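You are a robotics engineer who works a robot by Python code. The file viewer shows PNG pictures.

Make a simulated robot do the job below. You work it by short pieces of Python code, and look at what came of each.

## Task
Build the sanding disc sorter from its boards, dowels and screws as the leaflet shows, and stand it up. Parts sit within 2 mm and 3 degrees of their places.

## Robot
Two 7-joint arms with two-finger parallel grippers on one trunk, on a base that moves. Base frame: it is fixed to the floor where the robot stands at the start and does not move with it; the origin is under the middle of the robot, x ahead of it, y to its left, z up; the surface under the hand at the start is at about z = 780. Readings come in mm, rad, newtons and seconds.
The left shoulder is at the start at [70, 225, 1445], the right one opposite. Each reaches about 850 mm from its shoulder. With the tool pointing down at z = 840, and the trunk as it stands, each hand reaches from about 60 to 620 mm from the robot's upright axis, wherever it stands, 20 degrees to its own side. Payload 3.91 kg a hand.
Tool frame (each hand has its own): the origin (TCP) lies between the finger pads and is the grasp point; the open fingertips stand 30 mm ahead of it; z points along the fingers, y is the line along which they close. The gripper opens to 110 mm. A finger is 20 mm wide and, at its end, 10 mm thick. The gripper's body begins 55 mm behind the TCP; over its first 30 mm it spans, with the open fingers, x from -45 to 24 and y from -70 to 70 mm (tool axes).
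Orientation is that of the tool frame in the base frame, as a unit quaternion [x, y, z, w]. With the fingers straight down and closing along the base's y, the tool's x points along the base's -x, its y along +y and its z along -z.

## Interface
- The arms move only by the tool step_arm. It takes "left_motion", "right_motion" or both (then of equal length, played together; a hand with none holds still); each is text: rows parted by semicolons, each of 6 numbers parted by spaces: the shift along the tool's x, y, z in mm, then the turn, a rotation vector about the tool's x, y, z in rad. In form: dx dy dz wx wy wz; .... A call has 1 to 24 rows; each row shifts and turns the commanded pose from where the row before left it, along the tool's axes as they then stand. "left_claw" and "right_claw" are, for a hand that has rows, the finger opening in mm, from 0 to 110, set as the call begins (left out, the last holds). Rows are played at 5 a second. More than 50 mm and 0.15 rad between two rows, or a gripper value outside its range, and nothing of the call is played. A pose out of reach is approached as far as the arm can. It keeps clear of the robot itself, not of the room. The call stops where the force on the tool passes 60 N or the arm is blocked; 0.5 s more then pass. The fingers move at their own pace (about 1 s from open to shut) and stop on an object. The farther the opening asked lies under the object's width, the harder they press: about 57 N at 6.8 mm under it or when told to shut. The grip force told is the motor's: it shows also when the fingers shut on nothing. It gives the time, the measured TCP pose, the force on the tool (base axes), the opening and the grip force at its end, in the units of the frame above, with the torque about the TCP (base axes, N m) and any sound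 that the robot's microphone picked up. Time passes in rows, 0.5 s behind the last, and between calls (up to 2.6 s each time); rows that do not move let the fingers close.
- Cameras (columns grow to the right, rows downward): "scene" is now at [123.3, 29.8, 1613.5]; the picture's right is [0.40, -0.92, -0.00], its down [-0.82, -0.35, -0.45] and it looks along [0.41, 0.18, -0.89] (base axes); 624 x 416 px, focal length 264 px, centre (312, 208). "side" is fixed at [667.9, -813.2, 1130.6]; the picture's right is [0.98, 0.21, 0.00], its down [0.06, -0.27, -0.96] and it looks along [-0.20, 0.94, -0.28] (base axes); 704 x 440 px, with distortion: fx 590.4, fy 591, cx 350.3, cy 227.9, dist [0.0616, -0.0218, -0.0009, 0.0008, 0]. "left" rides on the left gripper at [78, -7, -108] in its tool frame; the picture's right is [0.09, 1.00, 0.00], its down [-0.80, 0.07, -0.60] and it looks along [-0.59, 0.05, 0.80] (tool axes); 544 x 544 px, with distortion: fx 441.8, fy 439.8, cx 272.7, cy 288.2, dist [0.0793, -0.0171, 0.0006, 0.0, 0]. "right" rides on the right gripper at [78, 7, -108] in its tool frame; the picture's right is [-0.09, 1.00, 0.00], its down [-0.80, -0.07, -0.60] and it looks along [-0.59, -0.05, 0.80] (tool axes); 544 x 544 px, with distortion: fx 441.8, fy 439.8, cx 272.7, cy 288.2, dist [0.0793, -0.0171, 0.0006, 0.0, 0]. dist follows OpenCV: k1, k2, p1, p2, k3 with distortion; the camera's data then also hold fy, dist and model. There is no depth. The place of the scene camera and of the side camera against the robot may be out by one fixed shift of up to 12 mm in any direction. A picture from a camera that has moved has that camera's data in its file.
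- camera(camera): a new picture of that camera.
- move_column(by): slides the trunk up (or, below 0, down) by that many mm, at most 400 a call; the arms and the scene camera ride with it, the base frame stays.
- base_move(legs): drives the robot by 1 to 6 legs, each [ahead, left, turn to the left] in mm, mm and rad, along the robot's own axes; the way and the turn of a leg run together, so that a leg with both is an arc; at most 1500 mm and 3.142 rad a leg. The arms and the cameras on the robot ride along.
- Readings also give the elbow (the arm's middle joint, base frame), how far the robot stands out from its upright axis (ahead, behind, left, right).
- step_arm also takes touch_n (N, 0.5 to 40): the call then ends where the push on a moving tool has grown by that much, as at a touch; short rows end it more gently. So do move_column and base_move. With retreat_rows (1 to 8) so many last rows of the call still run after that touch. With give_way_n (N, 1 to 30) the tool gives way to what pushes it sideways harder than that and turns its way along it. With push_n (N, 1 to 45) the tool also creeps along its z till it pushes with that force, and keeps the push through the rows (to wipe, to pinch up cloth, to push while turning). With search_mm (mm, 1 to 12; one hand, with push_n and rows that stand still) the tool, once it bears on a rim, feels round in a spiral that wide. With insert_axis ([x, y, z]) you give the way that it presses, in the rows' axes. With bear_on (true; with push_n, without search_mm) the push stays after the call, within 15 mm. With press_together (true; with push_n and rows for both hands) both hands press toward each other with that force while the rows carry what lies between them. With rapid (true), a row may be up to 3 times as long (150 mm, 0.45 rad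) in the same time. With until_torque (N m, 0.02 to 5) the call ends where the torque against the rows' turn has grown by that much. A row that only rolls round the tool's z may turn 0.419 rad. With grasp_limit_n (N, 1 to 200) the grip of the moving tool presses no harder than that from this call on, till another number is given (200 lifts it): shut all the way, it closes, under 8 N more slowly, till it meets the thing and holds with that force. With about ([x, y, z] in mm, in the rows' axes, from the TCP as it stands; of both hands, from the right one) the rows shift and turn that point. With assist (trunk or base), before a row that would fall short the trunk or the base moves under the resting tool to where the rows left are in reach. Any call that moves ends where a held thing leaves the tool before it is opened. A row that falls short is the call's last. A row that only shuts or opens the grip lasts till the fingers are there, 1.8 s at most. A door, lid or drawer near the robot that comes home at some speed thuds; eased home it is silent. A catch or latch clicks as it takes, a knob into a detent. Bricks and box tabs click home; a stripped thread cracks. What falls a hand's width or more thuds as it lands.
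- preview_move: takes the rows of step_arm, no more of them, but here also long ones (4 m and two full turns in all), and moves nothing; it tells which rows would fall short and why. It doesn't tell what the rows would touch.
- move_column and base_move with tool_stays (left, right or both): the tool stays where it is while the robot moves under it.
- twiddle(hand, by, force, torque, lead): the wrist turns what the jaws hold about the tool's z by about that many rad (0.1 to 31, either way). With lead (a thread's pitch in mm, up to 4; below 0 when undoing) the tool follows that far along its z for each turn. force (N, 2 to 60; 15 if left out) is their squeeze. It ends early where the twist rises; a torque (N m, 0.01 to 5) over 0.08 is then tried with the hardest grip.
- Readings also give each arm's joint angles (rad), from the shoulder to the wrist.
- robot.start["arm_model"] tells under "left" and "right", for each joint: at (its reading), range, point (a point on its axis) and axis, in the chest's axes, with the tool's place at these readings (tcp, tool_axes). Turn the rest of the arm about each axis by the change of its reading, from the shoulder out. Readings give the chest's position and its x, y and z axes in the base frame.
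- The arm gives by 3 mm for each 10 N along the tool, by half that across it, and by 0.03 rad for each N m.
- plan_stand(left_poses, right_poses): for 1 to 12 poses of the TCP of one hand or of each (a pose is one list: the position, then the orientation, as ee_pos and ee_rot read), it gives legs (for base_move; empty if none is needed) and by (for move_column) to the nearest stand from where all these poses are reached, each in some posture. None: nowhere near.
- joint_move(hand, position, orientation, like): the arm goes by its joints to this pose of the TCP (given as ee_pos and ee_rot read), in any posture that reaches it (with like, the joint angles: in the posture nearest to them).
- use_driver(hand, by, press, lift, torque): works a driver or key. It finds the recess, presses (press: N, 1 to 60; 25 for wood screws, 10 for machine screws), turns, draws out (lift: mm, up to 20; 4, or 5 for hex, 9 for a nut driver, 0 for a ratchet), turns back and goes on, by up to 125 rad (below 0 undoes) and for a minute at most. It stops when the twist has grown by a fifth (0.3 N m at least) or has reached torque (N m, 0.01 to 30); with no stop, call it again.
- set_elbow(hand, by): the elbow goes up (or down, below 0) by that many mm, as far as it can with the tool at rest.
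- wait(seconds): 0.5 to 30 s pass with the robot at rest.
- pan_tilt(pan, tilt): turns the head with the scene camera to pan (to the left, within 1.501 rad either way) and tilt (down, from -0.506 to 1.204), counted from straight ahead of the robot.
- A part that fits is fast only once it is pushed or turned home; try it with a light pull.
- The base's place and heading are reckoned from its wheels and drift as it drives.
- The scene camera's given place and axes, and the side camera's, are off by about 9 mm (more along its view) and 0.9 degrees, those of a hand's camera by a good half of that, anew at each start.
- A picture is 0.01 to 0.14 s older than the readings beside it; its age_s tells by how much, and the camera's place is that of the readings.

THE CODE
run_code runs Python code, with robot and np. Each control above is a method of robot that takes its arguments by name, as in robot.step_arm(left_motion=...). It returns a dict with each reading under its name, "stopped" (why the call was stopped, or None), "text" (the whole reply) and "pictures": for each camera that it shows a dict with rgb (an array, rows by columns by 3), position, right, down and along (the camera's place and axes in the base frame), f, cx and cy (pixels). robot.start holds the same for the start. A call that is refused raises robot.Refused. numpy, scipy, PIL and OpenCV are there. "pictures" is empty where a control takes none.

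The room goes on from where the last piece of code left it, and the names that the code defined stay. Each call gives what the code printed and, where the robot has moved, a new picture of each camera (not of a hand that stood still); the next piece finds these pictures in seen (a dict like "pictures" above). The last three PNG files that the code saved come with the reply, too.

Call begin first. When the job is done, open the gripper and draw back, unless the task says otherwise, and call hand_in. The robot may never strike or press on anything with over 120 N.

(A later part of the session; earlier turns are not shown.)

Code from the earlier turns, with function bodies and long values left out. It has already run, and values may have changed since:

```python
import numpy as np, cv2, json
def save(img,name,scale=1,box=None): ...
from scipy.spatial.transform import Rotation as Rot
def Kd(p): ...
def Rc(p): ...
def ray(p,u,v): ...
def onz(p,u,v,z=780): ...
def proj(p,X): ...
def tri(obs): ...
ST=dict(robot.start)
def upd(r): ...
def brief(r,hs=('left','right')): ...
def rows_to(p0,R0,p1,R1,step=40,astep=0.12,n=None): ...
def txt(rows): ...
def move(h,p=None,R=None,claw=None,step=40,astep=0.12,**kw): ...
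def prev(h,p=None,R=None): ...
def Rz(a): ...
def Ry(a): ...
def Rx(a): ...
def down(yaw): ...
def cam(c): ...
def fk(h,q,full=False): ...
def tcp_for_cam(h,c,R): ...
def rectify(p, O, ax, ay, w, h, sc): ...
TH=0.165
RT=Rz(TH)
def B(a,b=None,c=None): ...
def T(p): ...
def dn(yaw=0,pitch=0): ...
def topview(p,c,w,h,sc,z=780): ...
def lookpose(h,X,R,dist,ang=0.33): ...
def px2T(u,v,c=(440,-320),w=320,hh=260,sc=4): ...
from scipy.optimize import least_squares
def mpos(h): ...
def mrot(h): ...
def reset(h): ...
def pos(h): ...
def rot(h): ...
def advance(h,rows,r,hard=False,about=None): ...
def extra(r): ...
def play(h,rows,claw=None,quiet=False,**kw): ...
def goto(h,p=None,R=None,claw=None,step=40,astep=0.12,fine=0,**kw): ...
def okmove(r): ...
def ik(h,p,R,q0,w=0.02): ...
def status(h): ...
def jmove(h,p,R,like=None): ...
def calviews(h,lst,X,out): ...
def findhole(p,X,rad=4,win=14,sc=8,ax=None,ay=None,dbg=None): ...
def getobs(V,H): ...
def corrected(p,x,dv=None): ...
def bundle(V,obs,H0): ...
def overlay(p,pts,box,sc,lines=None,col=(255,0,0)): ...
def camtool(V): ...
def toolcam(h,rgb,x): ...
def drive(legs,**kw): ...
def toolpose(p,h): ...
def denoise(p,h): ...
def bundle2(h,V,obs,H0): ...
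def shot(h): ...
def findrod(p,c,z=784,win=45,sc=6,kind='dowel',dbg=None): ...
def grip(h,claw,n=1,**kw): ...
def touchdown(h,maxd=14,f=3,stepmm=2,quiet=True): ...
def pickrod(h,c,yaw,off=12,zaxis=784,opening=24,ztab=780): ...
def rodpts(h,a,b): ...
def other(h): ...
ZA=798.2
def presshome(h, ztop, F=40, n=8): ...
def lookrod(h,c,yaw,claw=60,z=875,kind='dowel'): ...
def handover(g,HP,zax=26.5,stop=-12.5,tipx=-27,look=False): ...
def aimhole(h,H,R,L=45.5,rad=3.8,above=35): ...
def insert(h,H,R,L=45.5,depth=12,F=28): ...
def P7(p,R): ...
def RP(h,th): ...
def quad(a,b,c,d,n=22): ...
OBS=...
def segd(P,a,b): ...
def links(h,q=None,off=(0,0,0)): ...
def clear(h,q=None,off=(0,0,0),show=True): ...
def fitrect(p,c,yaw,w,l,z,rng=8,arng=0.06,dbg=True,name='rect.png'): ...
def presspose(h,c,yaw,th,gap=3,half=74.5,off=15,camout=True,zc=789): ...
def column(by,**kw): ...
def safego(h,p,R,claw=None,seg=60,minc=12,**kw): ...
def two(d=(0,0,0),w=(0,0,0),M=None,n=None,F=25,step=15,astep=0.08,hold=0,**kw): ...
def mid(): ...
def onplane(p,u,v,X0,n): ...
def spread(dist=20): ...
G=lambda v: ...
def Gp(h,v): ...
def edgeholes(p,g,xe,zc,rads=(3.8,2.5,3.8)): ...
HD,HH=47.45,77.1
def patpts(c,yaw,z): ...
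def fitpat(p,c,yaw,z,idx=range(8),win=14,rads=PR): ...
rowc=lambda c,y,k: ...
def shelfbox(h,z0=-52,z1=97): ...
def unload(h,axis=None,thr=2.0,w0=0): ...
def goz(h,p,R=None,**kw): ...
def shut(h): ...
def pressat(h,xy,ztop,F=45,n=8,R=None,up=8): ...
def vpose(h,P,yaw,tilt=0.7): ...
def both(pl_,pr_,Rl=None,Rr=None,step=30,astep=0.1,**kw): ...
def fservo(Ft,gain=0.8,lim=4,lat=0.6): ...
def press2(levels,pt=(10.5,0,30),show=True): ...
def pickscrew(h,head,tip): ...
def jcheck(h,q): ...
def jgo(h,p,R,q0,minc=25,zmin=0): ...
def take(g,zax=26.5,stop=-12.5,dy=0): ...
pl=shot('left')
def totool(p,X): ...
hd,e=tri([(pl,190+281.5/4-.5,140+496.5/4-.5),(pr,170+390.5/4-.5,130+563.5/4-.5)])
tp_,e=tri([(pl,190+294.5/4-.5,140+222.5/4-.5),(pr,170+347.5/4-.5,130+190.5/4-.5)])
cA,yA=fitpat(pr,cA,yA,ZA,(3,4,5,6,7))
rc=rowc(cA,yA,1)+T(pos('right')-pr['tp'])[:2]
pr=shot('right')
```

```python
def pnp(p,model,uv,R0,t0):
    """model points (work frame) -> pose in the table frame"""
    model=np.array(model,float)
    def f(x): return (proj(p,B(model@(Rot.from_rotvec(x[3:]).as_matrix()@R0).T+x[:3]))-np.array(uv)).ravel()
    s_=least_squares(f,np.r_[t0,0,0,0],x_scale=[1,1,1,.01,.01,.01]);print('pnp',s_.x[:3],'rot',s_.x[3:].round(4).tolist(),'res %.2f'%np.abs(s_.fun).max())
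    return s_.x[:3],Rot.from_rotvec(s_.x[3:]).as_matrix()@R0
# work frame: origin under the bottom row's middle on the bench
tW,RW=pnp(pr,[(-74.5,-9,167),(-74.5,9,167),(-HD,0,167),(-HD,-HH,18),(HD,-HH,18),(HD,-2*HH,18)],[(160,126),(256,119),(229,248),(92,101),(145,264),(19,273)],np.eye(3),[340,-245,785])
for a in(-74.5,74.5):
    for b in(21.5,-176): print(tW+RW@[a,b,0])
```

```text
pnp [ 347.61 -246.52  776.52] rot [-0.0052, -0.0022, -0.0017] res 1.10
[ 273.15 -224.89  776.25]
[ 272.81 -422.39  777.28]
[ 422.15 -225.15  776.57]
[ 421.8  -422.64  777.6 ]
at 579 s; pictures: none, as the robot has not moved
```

```python
print(ST['chest position'],ST['trunk travel left (down, up)'],T(mpos('right')),ST['right_ee_rot'])
print('F',unload('right'));status('right')
r=grip('right',40,3);reset('right')
r=goz('right',B(347.6,-246,905),dn(0,0),step=8);r=grip('right',0,4);status('right')
def inhand(h):
    p=shot(h);R=p['tR'];f=findhole(p,p['tp']+R@[HD,0,-42],3.8,14,ax=R[:,1],ay=R[:,0]);return f and (totool(p,f[0]).round(1),round(f[1],2))
print(inhand('right'))
for i in range(4):
    r=play('right',[[0,0,-5,0,0,0],[0]*6]);print(T(mpos('right')),T(r['right_contact_force']),T(r['right_moment']),r['right_finger_gap'],inhand('right'))
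r=upd(robot.wait(seconds=3));print(T(mpos('right')),T(r['right_contact_force']),T(r['right_moment']),inhand('right'))
```

```text
[14.6, -249.9, 1444.0] [-940.0, 0.0] [ 330.22 -245.17  916.3 ] [-0.083, 0.997, -0.001, 0.002]
F -0.736704021773222
right T [ 327.81 -243.15  916.8 ] q [0.112, 0.03, -0.585, 1.447, -1.061, -1.473, 1.648] elb [  92. -472. 1148.] F [-2.6  0.3 -1.1] M [ 0.28 -0.09 -0.03] gap 17.6 57.0
right T [ 347.31 -246.7   904.65] q [0.18, 0.047, -0.618, 1.363, -1.012, -1.405, 1.613] elb [ 112. -475. 1152.] F [-2.2  1.4  0. ] M [ 0.28 -0.39 -0.07] gap 17.9 57.0
(array([ 50.8,   0.2, -42. ]), np.float64(3.83))
[ 347.82 -247.8   907.5 ] [-0.74 -0.18 -6.8 ] [ 0.34 -0.07  0.02] 17.9 (array([ 50.8,   0.2, -42. ]), np.float64(3.83))
[ 347.69 -246.15  915.  ] [ 0.03 -1.02 -7.  ] [ 0.31 -0.03  0.02] 17.9 (array([ 50.8,   0.2, -42. ]), np.float64(3.83))
[ 349.34 -246.63  918.5 ] [ 0.2  -0.03 -7.2 ] [ 0.32 -0.02 -0.01] 17.9 (array([ 50.8,   0.2, -42. ]), np.float64(3.83))
[ 348.5  -246.79  924.7 ] [ 0.87  0.36 -6.9 ] [ 0.29 -0.03 -0.01] 17.9 (array([ 50.8,   0.2, -42. ]), np.float64(3.83))
[ 348.68 -246.92  924.4 ] [-0.07  0.21 -7.5 ] [ 0.27 -0.    0.02] (array([ 50.8,   0.2, -42. ]), np.float64(3.83))
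at 592 s; pictures: scene, right, side
```

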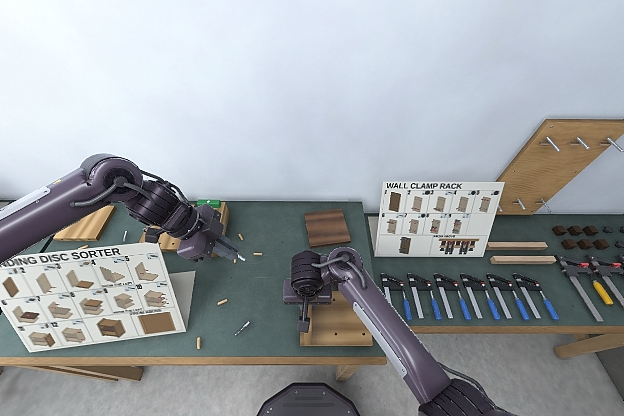

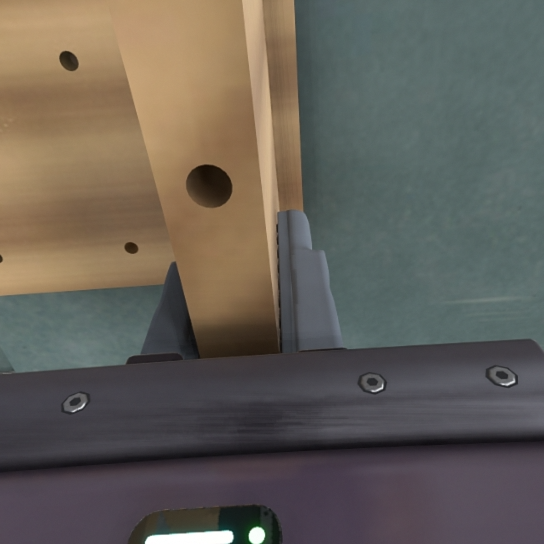

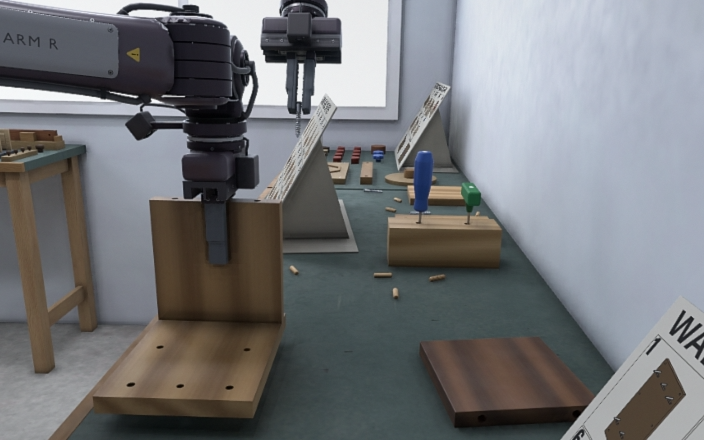

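```python
def setdown(h,w,maxd=30,step=2):
    """lower until the bench takes the weight w"""
    r=touchdown(h,maxd,max(2.5,w*0.6),step)
    for i in range(6):
        r=upd(robot.wait(seconds=0.5));fz=r[h+'_mean force'][2]
        if fz>-1.0: break
        r=play(h,[np.r_[rot(h).T@[0,0,-min(1.5,0.25*-fz+0.3)],0,0,0]])
    reset(h);print('set down',T(mpos(h)),'Fz',fz)
r=goz('right',B(310,-245,927),dn(0,0),step=8);print(inhand('right'))
setdown('right',6.5)
r=grip('right',50,3)
r=goz('right',B(305,-247,990),dn(0,0.05),step=25);status('right')
pr=shot('right');save(topview(pr,(290,-245),240,200,4,780),'a.png')
cA,yA=fitpat(pr,(306,-322),0,ZA,(3,4,5,6,7))
```

```text
(array([ 50.8,   0.2, -42. ]), np.float64(3.83))
set down [ 310.36 -244.5   904.2 ] Fz 0.58
right T [ 304.96 -247.36  989.65] q [-0.117, -0.112, -0.415, 1.766, -1.126, -1.752, 1.517] elb [  25. -434. 1148.] F [-0.1  0.3 -0.4] M [-0.02  0.   -0.02] gap 49.6 0.1
pattern n=4 [ 306.2  -321.73] yaw -0.0025 res 0.09 scale 1.0014
at 603 s; pictures: scene, right, side, a.png
```

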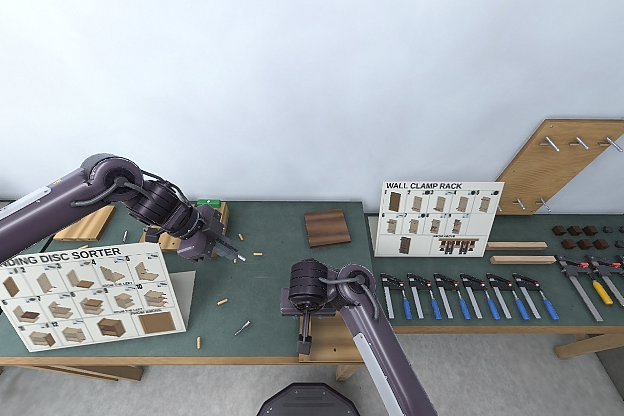

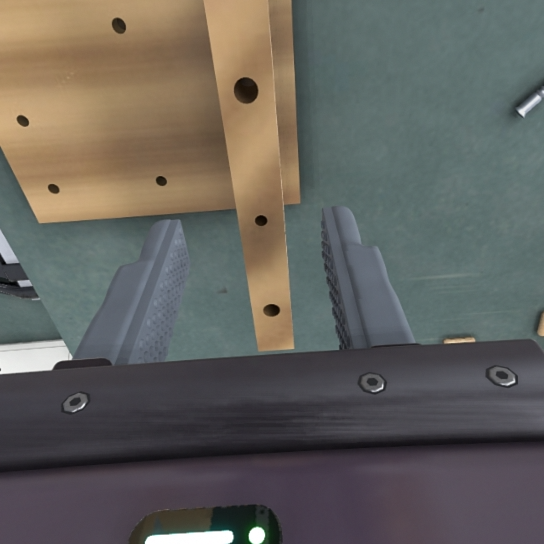

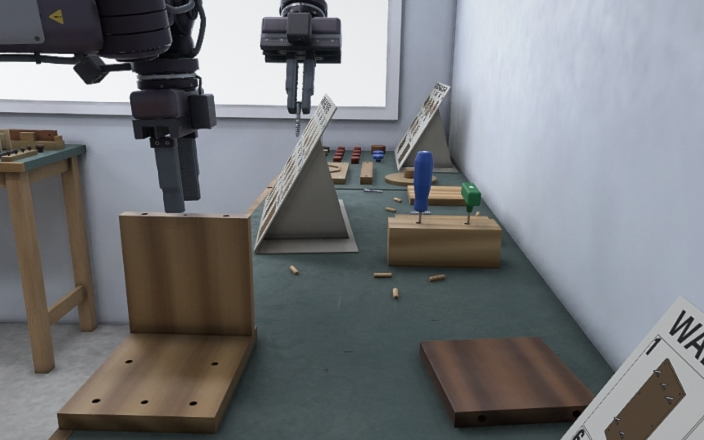

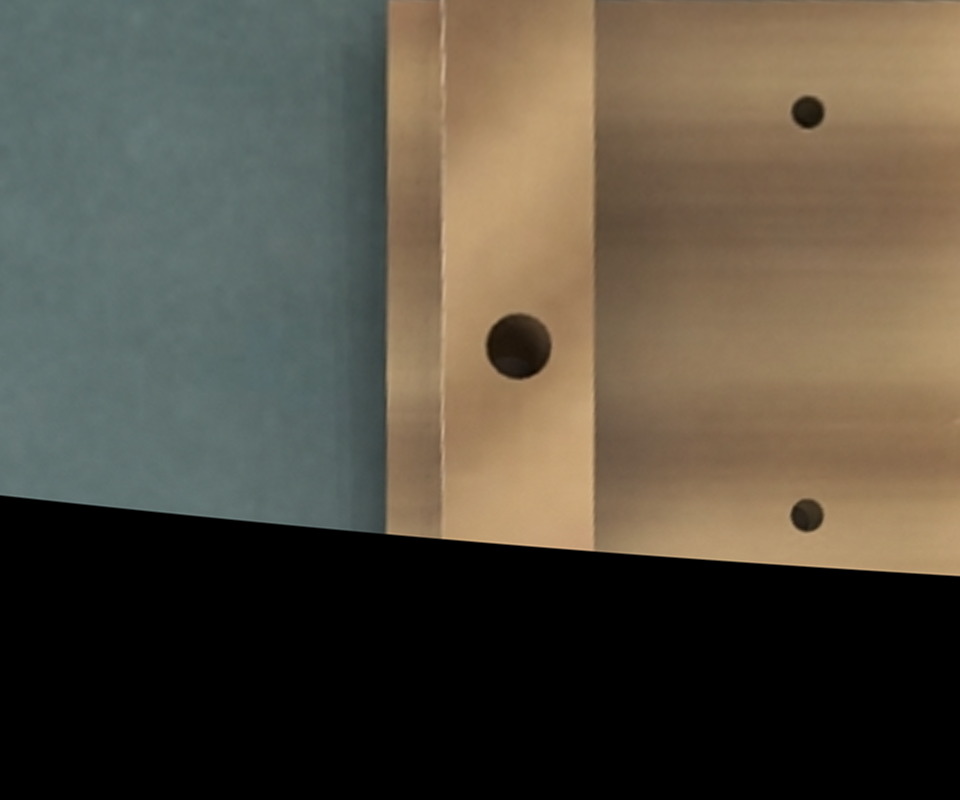

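```python
def basepose(): x=ST['robot x, y, heading'];return T([x[0],x[1],0])[:2],x[2]-TH
def virt(p,R,st):
    """target as seen now, if the robot stood at st=(e1,e2,heading,trunk shift)"""
    c,hd=basepose();Rd=Rz(hd-st[2]);return B(c[0],c[1],0)+Rd@(np.array(p)-B(st[0],st[1],st[3])),Rd@R
def back(X,st):
    c,hd=basepose();return T(B(st[0],st[1],st[3])+Rz(st[2]-hd)@(np.array(X)-B(c[0],c[1],0)))
def RH(roll): return dn(0,np.pi/2)@Rz(-roll)
for st in[(0,30,-0.6,-60),(-40,30,-0.6,-60),(0,-20,-0.45,-60)]:
    print(st);q=np.array([-0.3,0.1,0,0.9,0,0.9,0.0])
    for roll,z in[(0,843),(0.8,920),(1.6,930),(2.4,930),(3.14,930),(3.14,884)]:
        q,e,ea=ik('right',*virt(B(282,-244.6,z),RH(roll),st),q);print('  R',roll,q,round(e,1),round(ea,3),back(fk('right',q,True)[2][3],st).round())
    s2=st[:3]+(0,)
    q,e,ea=ik('right',*virt(B(282,-244.6,884),RH(3.14),s2),q);print('  R top',q,round(e,1))
    for nm,X,yaw,q0 in[('screw',B(306,-245,1090),0.3,[0.2,0,-0.3,1.8,0,-1.8,2]),('screw',B(306,-245,1030),0.3,[0.2,0,-0.3,1.8,0,-1.8,2]),('key',B(695,105,905),np.pi/2,[0.7,0,0,0.7,0,-1.3,1.5]),('key',B(695,105,990),np.pi/2,[0.7,0,0,0.7,0,-1.3,1.5])]:
        q,e,ea=ik('left',*virt(X,dn(yaw,0),s2),q0);print('  L',nm,q,round(e,1),back(fk('left',q,True)[2][3],s2).round())
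```

```text
(0, 30, -0.6, -60)
  R 0 [-0.3   0.21 -0.38  1.2  -0.24  0.73 -0.09] 0.0 0.0 [-157. -199. 1098.]
  R 0.8 [-0.42  0.38 -0.49  1.58  0.01  0.54 -0.69] 0.0 0.0 [-207. -224. 1121.]
  R 1.6 [-0.36  0.49 -0.65  1.62  0.21  0.5  -1.36] 0.0 0.0 [-208. -257. 1127.]
  R 2.4 [-0.27  0.57 -0.82  1.61  0.39  0.48 -2.04] 0.0 0.0 [-199. -286. 1131.]
  R 3.14 [-0.18  0.62 -0.97  1.6   0.54  0.45 -2.69] 0.0 0.0 [-187. -309. 1134.]
  R 3.14 [-0.15  0.52 -0.97  1.38  0.54  0.56 -2.66] 0.0 0.0 [-168. -288. 1118.]
  R top [-0.1   0.34 -0.94  1.04  0.52  0.75 -2.64] 0.0
  L screw [ 0.17 -0.22 -0.6   1.69 -0.21 -1.97  1.72] 0.0 [ 198.   76. 1162.]
  L screw [ 0.15 -0.17 -0.61  1.58 -0.23 -1.81  1.75] 0.0 [ 200.   92. 1157.]
  L key [ 0.49  0.2   0.41  0.82  0.12 -1.34  1.6 ] 0.0 [ 352.  147. 1196.]
  L key [ 0.43  0.2   0.38  1.13  0.17 -1.61  1.57] 0.0 [ 339.  153. 1187.]
(-40, 30, -0.6, -60)
  R 0 [-0.21  0.15 -0.4   1.12 -0.24  0.7  -0.09] 0.0 0.0 [-165. -201. 1090.]
  R 0.8 [-0.31  0.33 -0.53  1.52  0.01  0.49 -0.69] 0.0 0.0 [-216. -226. 1107.]
  R 1.6 [-0.25  0.44 -0.7   1.55  0.22  0.45 -1.34] 0.0 0.0 [-217. -260. 1113.]
  R 2.4 [-0.15  0.52 -0.88  1.54  0.4   0.43 -2.02] 0.0 0.0 [-207. -289. 1118.]
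  R 3.14 [-0.06  0.57 -1.04  1.53  0.55  0.39 -2.66] 0.0 0.0 [-194. -312. 1123.]
  R 3.14 [-0.04  0.46 -1.04  1.31  0.56  0.51 -2.63] 0.0 0.0 [-175. -291. 1109.]
  R top [-0.    0.28 -0.98  0.95  0.54  0.71 -2.6 ] 0.0
  L screw [ 0.23 -0.23 -0.5   1.64 -0.23 -1.96  1.65] 0.0 [ 171.   67. 1166.]
  L screw [ 0.2  -0.18 -0.52  1.53 -0.25 -1.8   1.68] 0.0 [ 172.   83. 1161.]
  L key [ 0.74  0.32  0.36  0.4   0.06 -1.19  1.64] 0.0 [ 371.  145. 1248.]
  L key [ 0.6   0.26  0.37  0.88  0.15 -1.53  1.57] 0.0 [ 339.  147. 1216.]
(0, -20, -0.45, -60)
  R 0 [-0.45  0.14 -0.32  1.27 -0.14  0.77 -0.11] 0.0 0.0 [-151. -236. 1109.]
  R 0.8 [-0.58  0.31 -0.45  1.64  0.11  0.58 -0.75] 0.0 0.0 [-197. -265. 1134.]
  R 1.6 [-0.53  0.42 -0.6   1.67  0.32  0.54 -1.43] 0.0 0.0 [-195. -299. 1136.]
  R 2.4 [-0.44  0.5  -0.76  1.66  0.5   0.5  -2.12] 0.0 0.0 [-183. -327. 1136.]
  R 3.14 [-0.36  0.56 -0.9   1.64  0.65  0.47 -2.77] 0.0 0.0 [-169. -349. 1136.]
  R 3.14 [-0.32  0.46 -0.89  1.43  0.64  0.58 -2.73] 0.0 0.0 [-152. -327. 1119.]
  R top [-0.25  0.3  -0.84  1.1   0.61  0.76 -2.68] 0.0
  L screw [ 0.11 -0.21 -0.67  1.75 -0.25 -1.98  1.67] 0.0 [ 172.   64. 1158.]
  L screw [ 0.09 -0.16 -0.68  1.64 -0.27 -1.82  1.71] 0.0 [ 174.   81. 1153.]
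  L key [ 0.62  0.2   0.3   0.64  0.07 -1.28  1.59] 0.0 [ 357.  132. 1217.]
  L key [ 0.53  0.18  0.29  1.01  0.12 -1.57  1.55] 0.0 [ 337.  135. 1201.]
at 603 s; pictures: none, as the robot has not moved
```

```python
st=(0,30,-0.6,0)
r=goz('right',B(320,-400,1000),dn(0.1,0.5))
p_,R_=virt(B(150,-245,1020),RH(0),st);print(T(p_))
r=goz('right',p_,R_);status('right')
r=goz('left',B(420,-100,1100),dn(-np.pi/2+0.3,0.45));status('left')
c,hd=basepose();dv=Rz(0.6)[:2,:2]@(np.array(st[:2])-c);print(dv)
r=drive([[0,0,-0.6-hd]])
for a in(0.3,0.6,1):clear('left',off=np.r_[(np.array(st[:2])-c)*a,0])
```

```text
[ 248.56 -392.56 1020.  ]
right T [ 248.6  -392.69 1019.62] q [0.094, 0.949, -1.765, 1.737, 1.26, 0.382, 0.71] elb [  55. -704. 1253.] F [0.1 0.2 0.2] M [-0.   -0.03  0.02] gap 49.6 0.1
left T [ 419.96  -99.93 1099.95] q [0.838, 0.983, -1.025, 1.92, -1.197, -0.175, 1.019] elb [ 180.  215. 1331.] F [-0.8 -0.1 -0.6] M [-0.01  0.    0.01] gap 8.5 57.0
[-132.95  247.85]
base [ -31.54 -250.93] hd -0.601 []
left clear [(236, 'upper', 'leaf'), (238, 'fore', 'leaf'), (260, 'body', 'nleaf')]
left clear [(229, 'cam', 'leaf'), (233, 'upper', 'leaf'), (235, 'fore', 'leaf')]
left clear [(143, 'cam', 'leaf'), (187, 'neck', 'leaf'), (197, 'body', 'leaf')]
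at 612 s; pictures: scene, right, left, side
```

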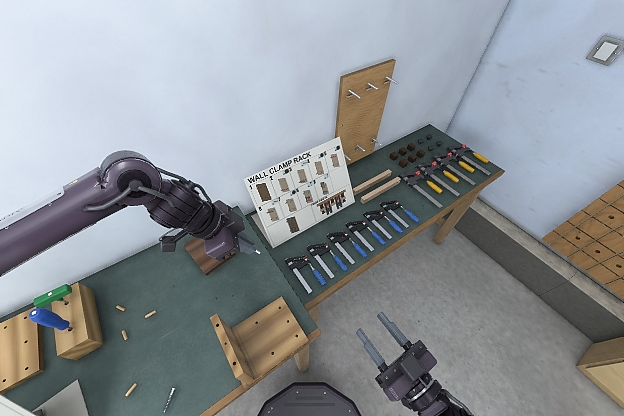

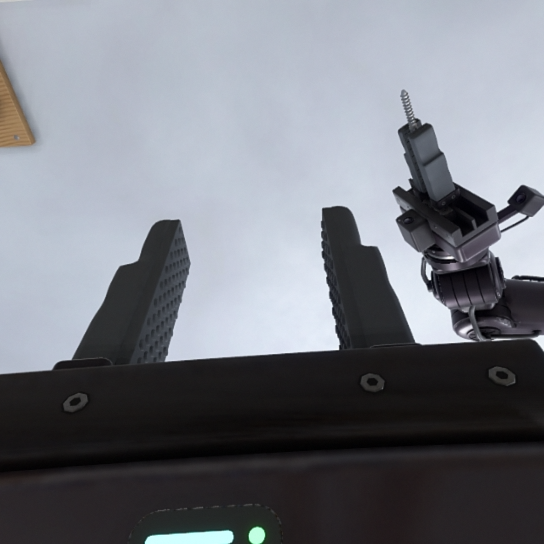

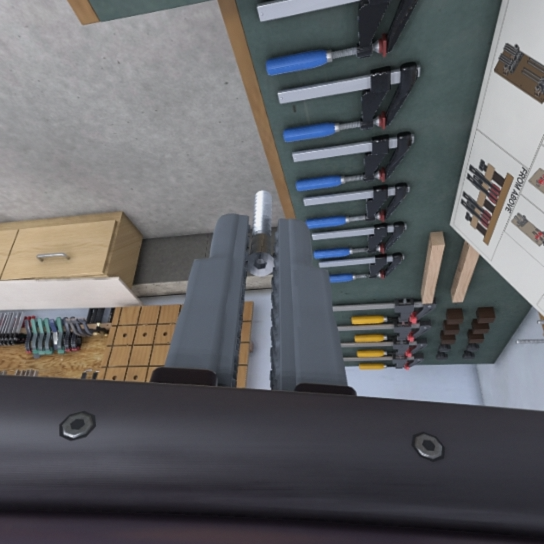

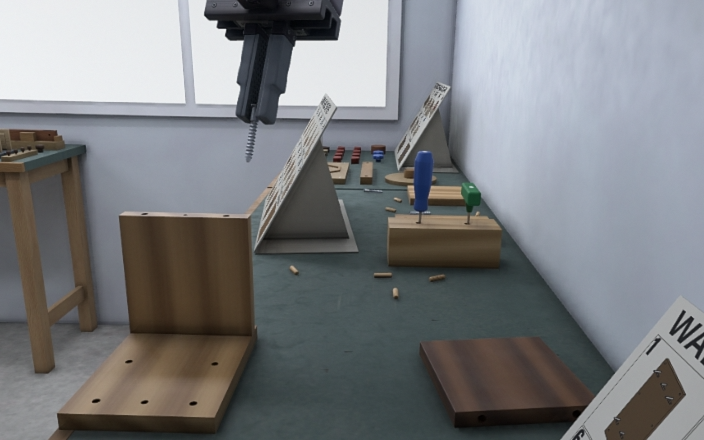

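```python
c,hd=basepose();dv=Rz(-hd)[:2,:2]@(np.array(st[:2])-c)
r=drive([[float(dv[0]),float(dv[1]),0]])
print(safego('left',B(540,-90,1120),dn(-np.pi/2+0.3,0.3)));status('left')
r=column(-60);clear('left')
r=jgo('right',B(140,-245,930),RH(0),[-0.5,0.2,-0.4,1.5,-0.2,0.7,-0.1],minc=-100);status('right')
```

```text
base [-2.8  27.03] hd -0.599 []
True
left T [ 540.21  -90.48 1120.13] q [1.084, 0.923, -1.171, 1.756, -1.312, -0.305, 1.587] elb [ 458.  264. 1361.] F [-0.3  0.4  0.1] M [-0.03 -0.06  0.  ] gap 8.5 56.5
left clear [(133, 'cam', 'leaf'), (182, 'neck', 'leaf'), (190, 'body', 'blue')]
jgo right [-0.83  0.42 -0.18  1.73 -0.22  0.75 -0.01] err 0.0 (319, 'body', 'leaf') [ 170. -245.  930.] [ 248. -178.  960.]
right T [ 140.07 -245.54  929.5 ] q [-0.845, 0.426, -0.188, 1.742, -0.202, 0.757, -0.009] elb [-298. -188. 1184.] F [-0.1  0.6 -0.4] M [-0.01 -0.02  0.  ] gap 49.6 0.0
at 621 s; pictures: scene, right, left, side
```

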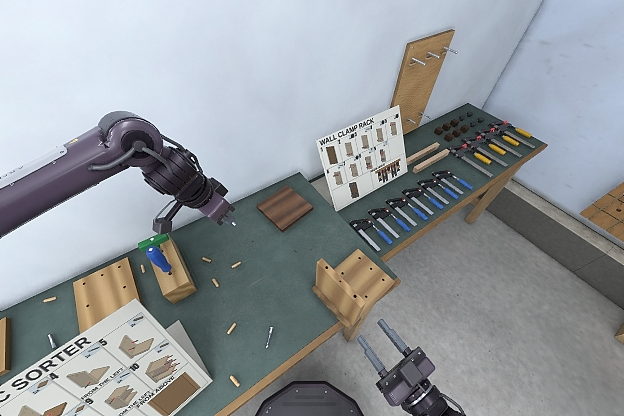

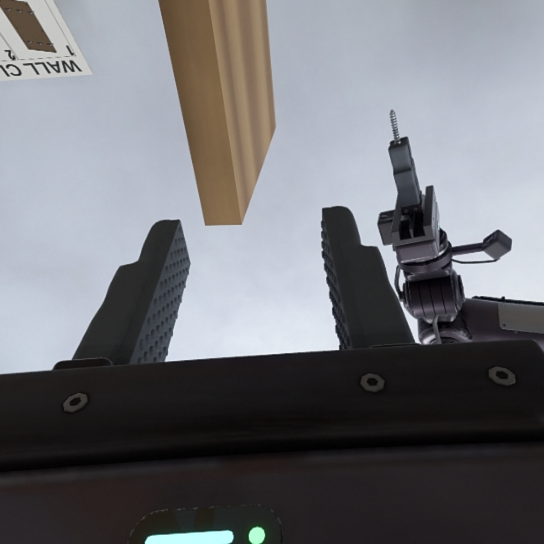

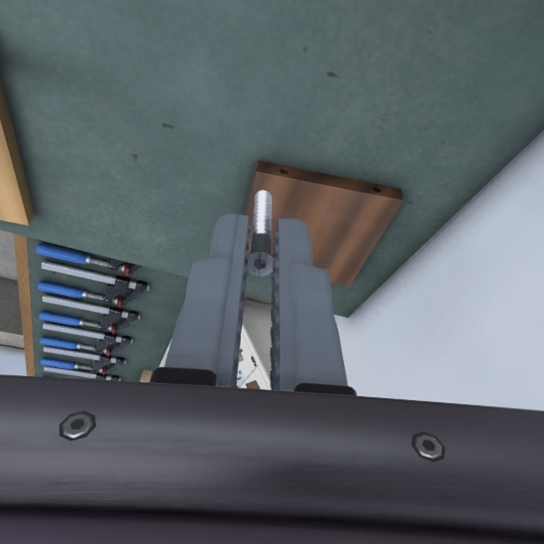

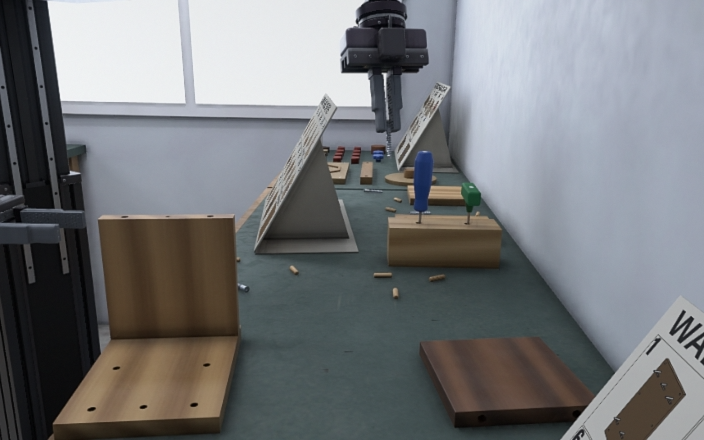

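```python
r=goz('right',B(140,-255,860),RH(0),claw=60)
pr=shot('right');save(overlay(pr,[],(100,0,420,380),3),'a.png')
s=cam('scene');save(s,'b.png',5,(300,235,420,355))
```

```text
at 623 s; pictures: scene, right, side, a.png, b.png
```

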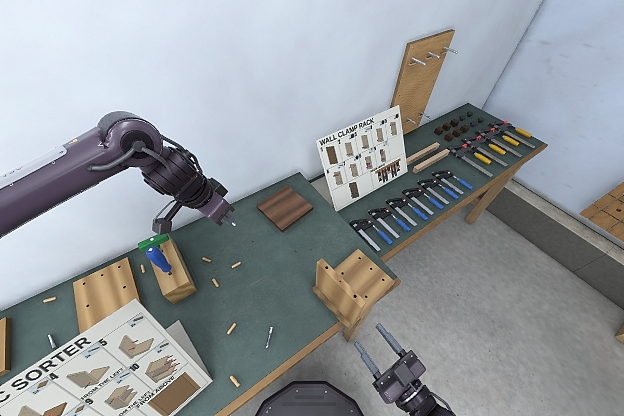

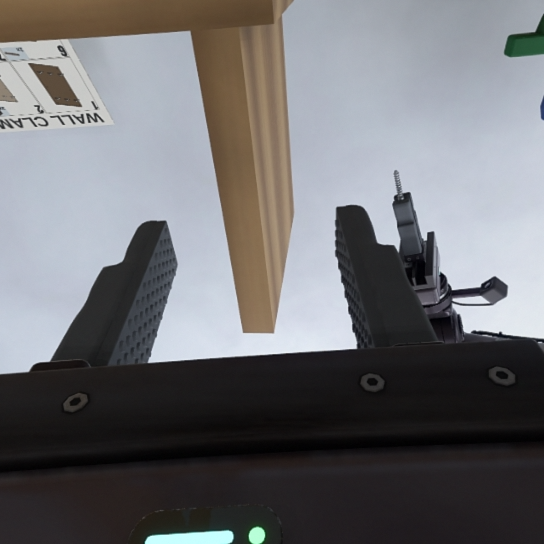

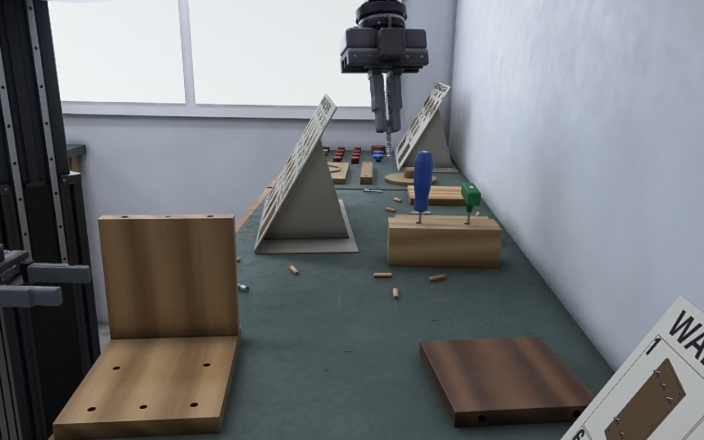

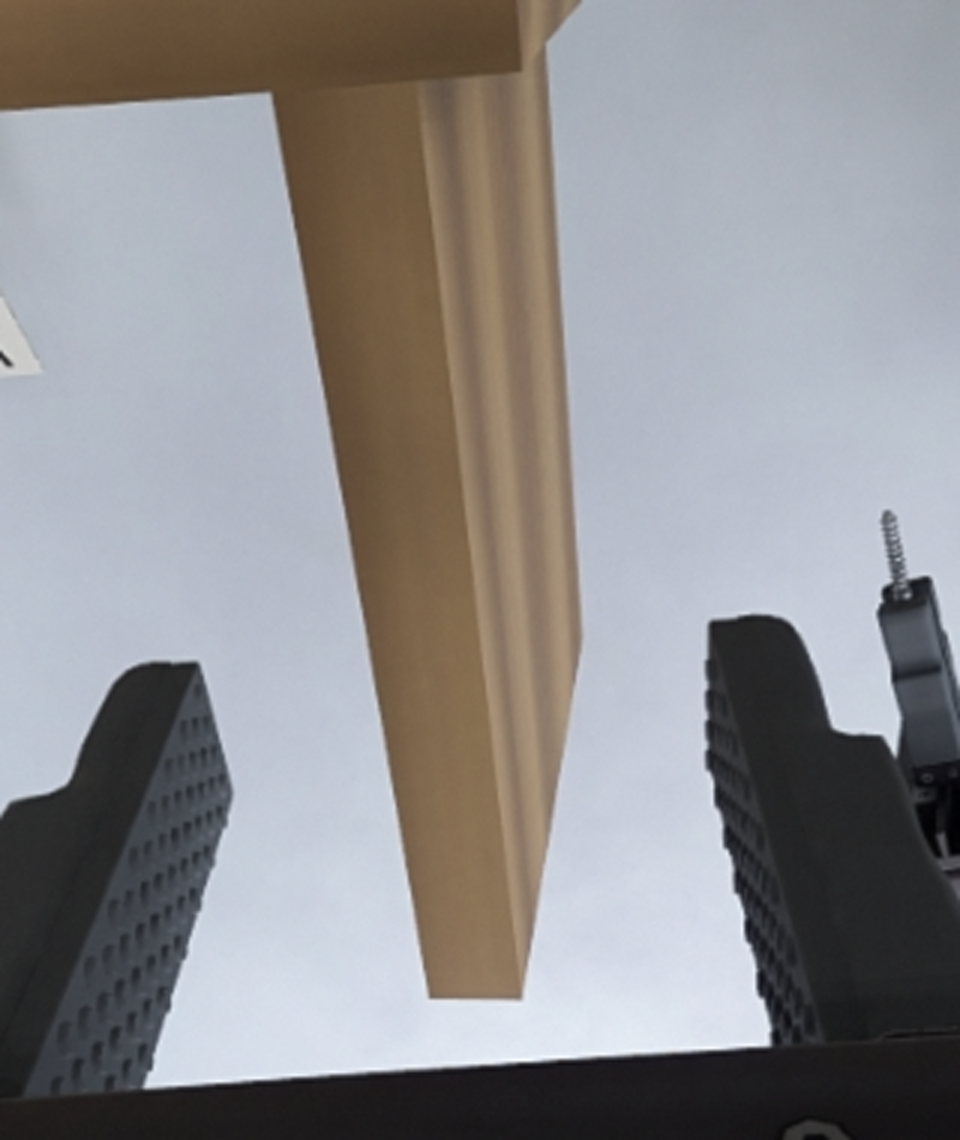

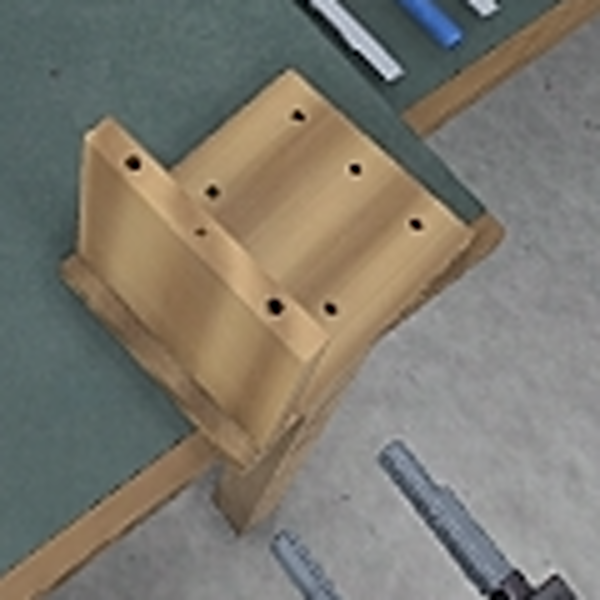

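```python
def zuv(pts,box,sc): return [((u+.5)/sc-.5+box[0],(v+.5)/sc-.5+box[1]) for u,v in pts]
def pnp2(obs,t0,yaw0):
    """planar pose: obs=[(picture,model,uv)]"""
    def f(x): return np.concatenate([(proj(p,B(np.array(m,float)@Rz(x[3]).T+x[:3]))-np.array(uv)).ravel() for p,m,uv in obs]+[[(x[2]-t0[2])*1.0]])
    s_=least_squares(f,np.r_[t0,yaw0],x_scale=[1,1,1,.01]);print('pose',s_.x[:3],'yaw %.4f'%s_.x[3],'res %.2f'%np.abs(s_.fun).max());return s_.x[:3],s_.x[3]
M=[(-74.5,-9,167),(-74.5,9,167),(74.5,9,167),(-74.5,-9,18),(-74.5,9,18),(-74.5,21.5,18)]
tW,yW=pnp2([(pr,M,zuv([(428,998),(522,999),(582,650),(272,92),(417,82),(521,71)],(100,0),3))],[290,-250,780],0.1)
def setwork(t,yaw,rows=(0,),flip=False,top=False):
    pts=[]
    for a in np.linspace(-74.5,74.5,9):
        for k in rows:
            pts+=[(a,-k*HH+b,z) for b in(-9,9) for z in np.linspace(18,167,9)]
        pts+=[(a,b,z) for b in np.linspace(-175.7,21.5,11) for z in((0,18,167,185) if top else(0,18))]
    pts=np.array(pts)
    if flip: pts=pts*[1,-1,-1]+[0,0,167]
    OBS['work']=pts@Rz(yaw).T+t
_links=links
def links(h,q=None,off=(0,0,0)):
    L=_links(h,q,off);q=ST[h+'_joint angles'] if q is None else q
    p,R=fk(h,q);p=T(p)+off;R=RT.T@R;g=ST[h+'_finger_gap']/2+7
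    return L+[('finger',p+R@[0,s_*g,-50],p+R@[0,s_*g,22],11) for s_ in(-1,1)]
setwork(tW,yW);clear('right');clear('left')
RG=lambda roll,y=0: Rz(y)@RH(roll)
H1=58
G0=B(tW+Rz(yW)@[-74.5-45,0,H1])+pos('right')-pr['tp']
r=goz('right',G0,RG(0,yW),claw=44);status('right')
pr=shot('right');W=lambda v:B(tW+Rz(yW)@np.array(v,float))
save(overlay(pr,[W(m) for m in M],(100,0,420,380),2.5),'a.png')
```

```text
pose [ 288.73 -254.4   780.9 ] yaw 0.1192 res 4.07
right clear [(48, 'finger', 'work'), (55, 'finger', 'work'), (115, 'body', 'work')]
left clear [(134, 'cam', 'leaf'), (183, 'neck', 'leaf'), (189, 'finger', 'blue')]
right T [ 169.84 -268.81  838.79] q [-0.454, 0.449, -0.367, 1.267, -0.304, 0.915, -0.037] elb [-222. -241. 1128.] F [ 0.2 -0.   0.6] M [ 0.02  0.02 -0.02] gap 43.2 0.2
at 624 s; pictures: scene, right, side, a.png
```

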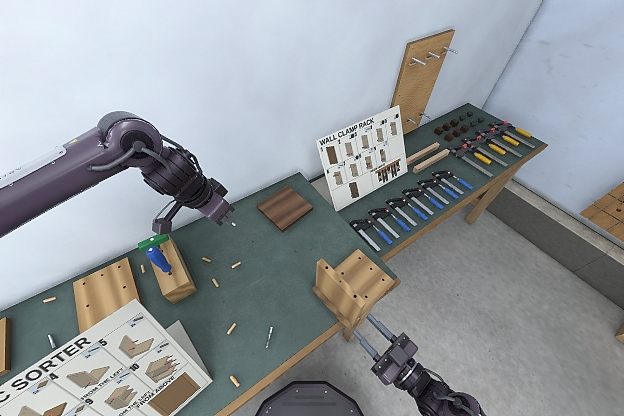

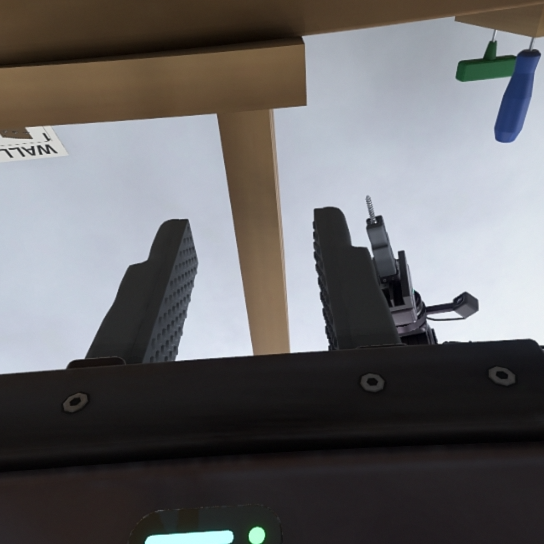

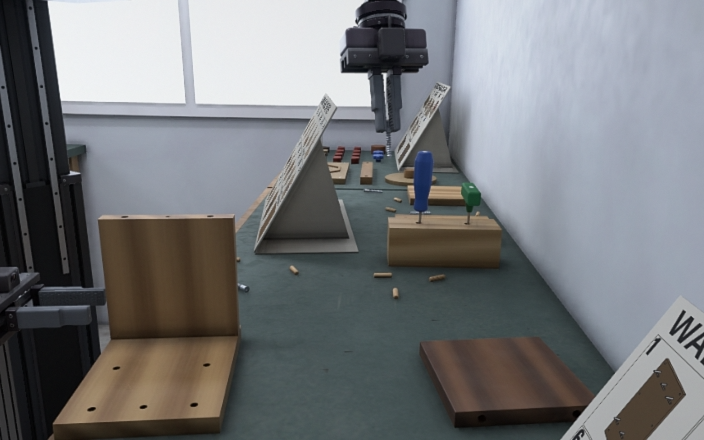

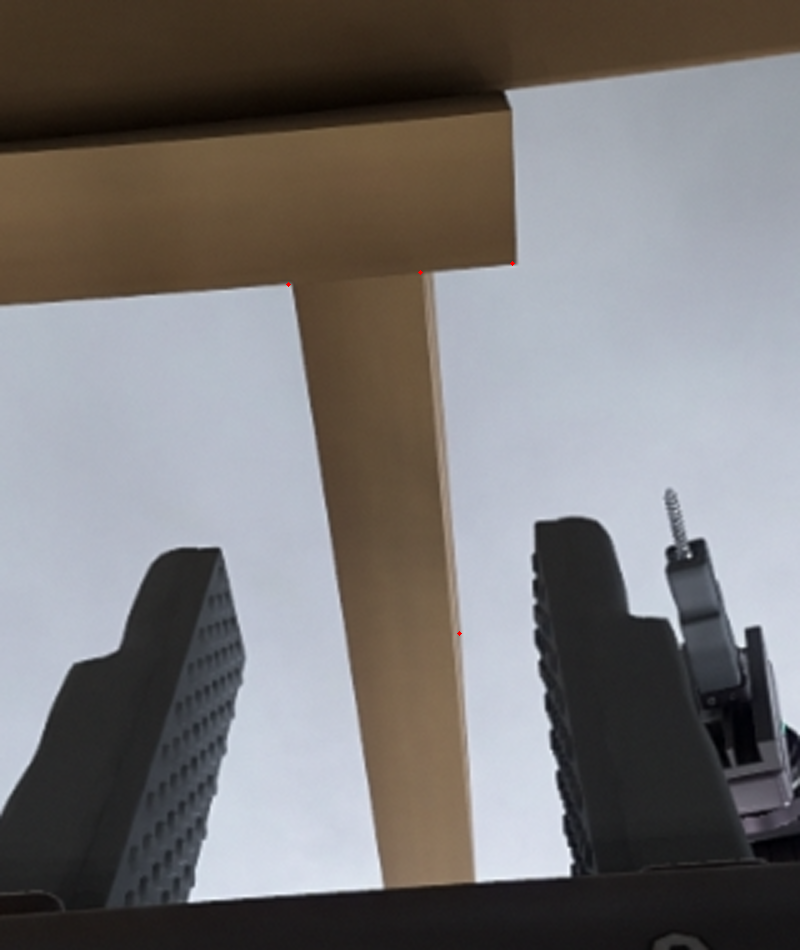

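```python
r=play('right',[[0,0.4,15,0,0,0]]+[[0,0,16,0,0,0]]*5+[[0]*6]);status('right')
r=grip('right',0,4);status('right');GRIP0=(pos('right'),rot('right'))
p0_=shot('right')
r=goto('right',pos('right')+[0,0,30],step=6);r=upd(robot.wait(seconds=0.6));status('right')
p1_=shot('right');save(np.hstack([overlay(p0_,[],(60,0,440,380),1.8),overlay(p1_,[],(60,0,440,380),1.8)]),'a.png')
```

```text
right T [ 263.92 -256.5   838.83] q [-0.267, 0.323, -0.436, 1.187, -0.293, 0.78, -0.045] elb [-167. -235. 1103.] F [-0.4 -0.4  0. ] M [ 0.03 -0.    0.  ] gap 43.2 0.1
right T [ 264.05 -256.68  838.89] q [-0.267, 0.323, -0.435, 1.187, -0.295, 0.778, -0.042] elb [-167. -235. 1103.] F [-0.7 -1.9  0.7] M [-0.17  0.25 -0.04] gap 17.5 56.7
right T [ 264.15 -256.64  868.95] q [-0.342, 0.353, -0.394, 1.347, -0.291, 0.7, -0.019] elb [-187. -231. 1111.] F [-0.1  0.  -6.4] M [0.25 0.21 0.  ] gap 17.5 57.1
at 630 s; pictures: scene, right, side, a.png
```

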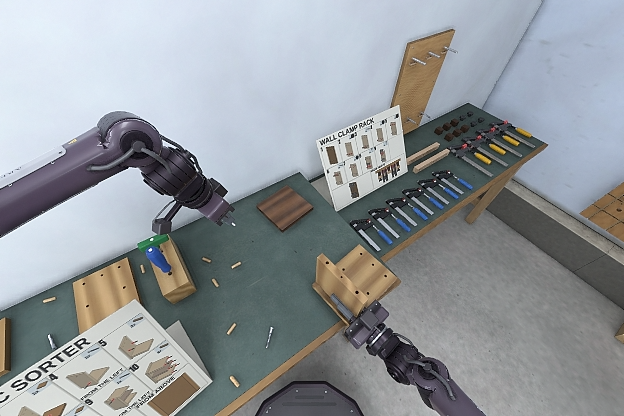

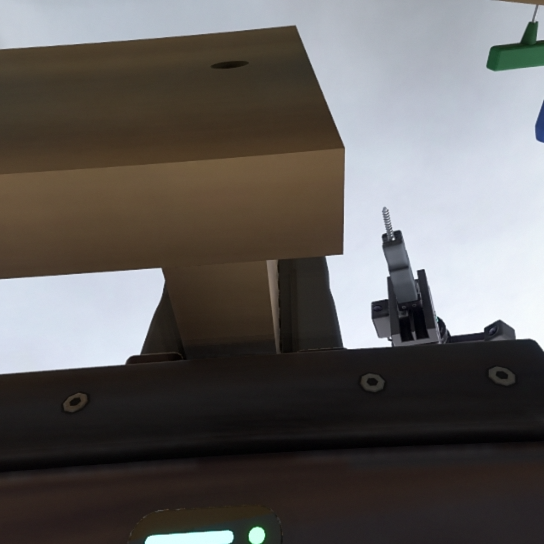

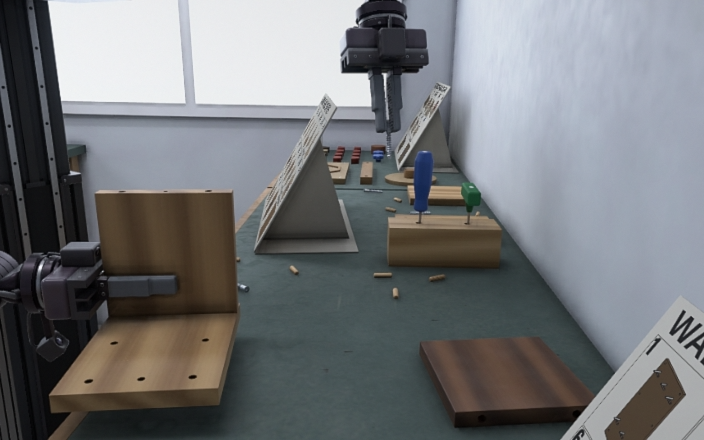

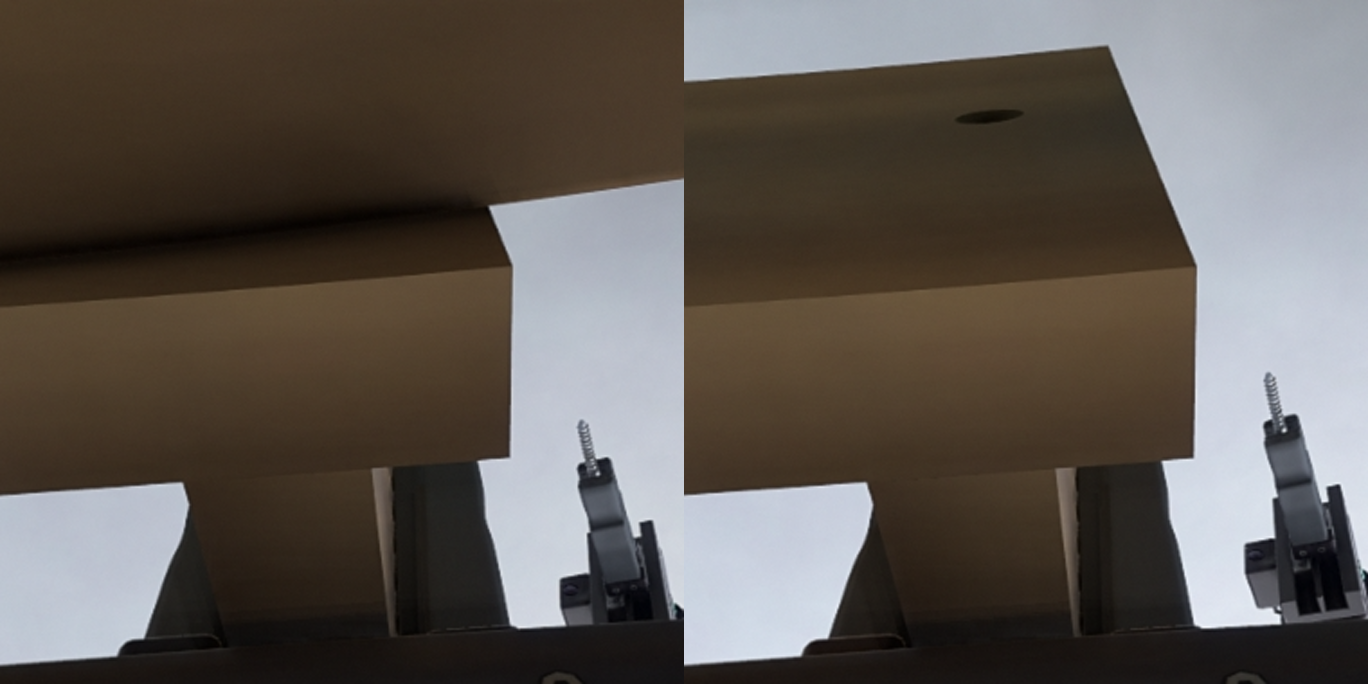

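```python
OBS.pop('work',None)
r=goz('right',B(290,-255,925),RG(0,0),step=12,astep=0.04)
for a in(0.25,0.5,0.75,1.0):
    pv=prev('right',B(290,-255,925),RH(a*np.pi))
    if 'every' not in pv: print(pv);break
    r=goto('right',B(290,-255,925),RH(a*np.pi),astep=0.08);status('right')
    if not okmove(r):break
p1_=shot('right');save(overlay(p1_,[],(60,0,440,380),1.8),'a.png')
```

```text
right T [ 290.32 -254.7   924.83] q [-0.396, 0.398, -0.501, 1.595, 0.023, 0.511, -0.644] elb [-207. -232. 1120.] F [-0.2  0.  -6.1] M [ 0.29  0.15 -0.02] gap 17.5 57.1
right T [ 290.21 -255.06  925.05] q [-0.319, 0.499, -0.677, 1.588, 0.232, 0.504, -1.299] elb [-204. -265. 1123.] F [-0.2 -0.3 -6. ] M [0.05 0.16 0.  ] gap 17.5 56.9
right T [ 290.18 -255.08  925.05] q [-0.225, 0.572, -0.855, 1.571, 0.424, 0.483, -1.96] elb [-191. -295. 1126.] F [ 0.1 -0.8 -6.5] M [-0.17  0.16  0.01] gap 17.5 56.8
right T [ 290.03 -255.03  924.75] q [-0.117, 0.63, -1.035, 1.557, 0.585, 0.436, -2.644] elb [-180. -320. 1131.] F [ 0.   0.3 -7.3] M [-0.31  0.11 -0.01] gap 17.5 57.4
at 642 s; pictures: scene, right, side, a.png
```

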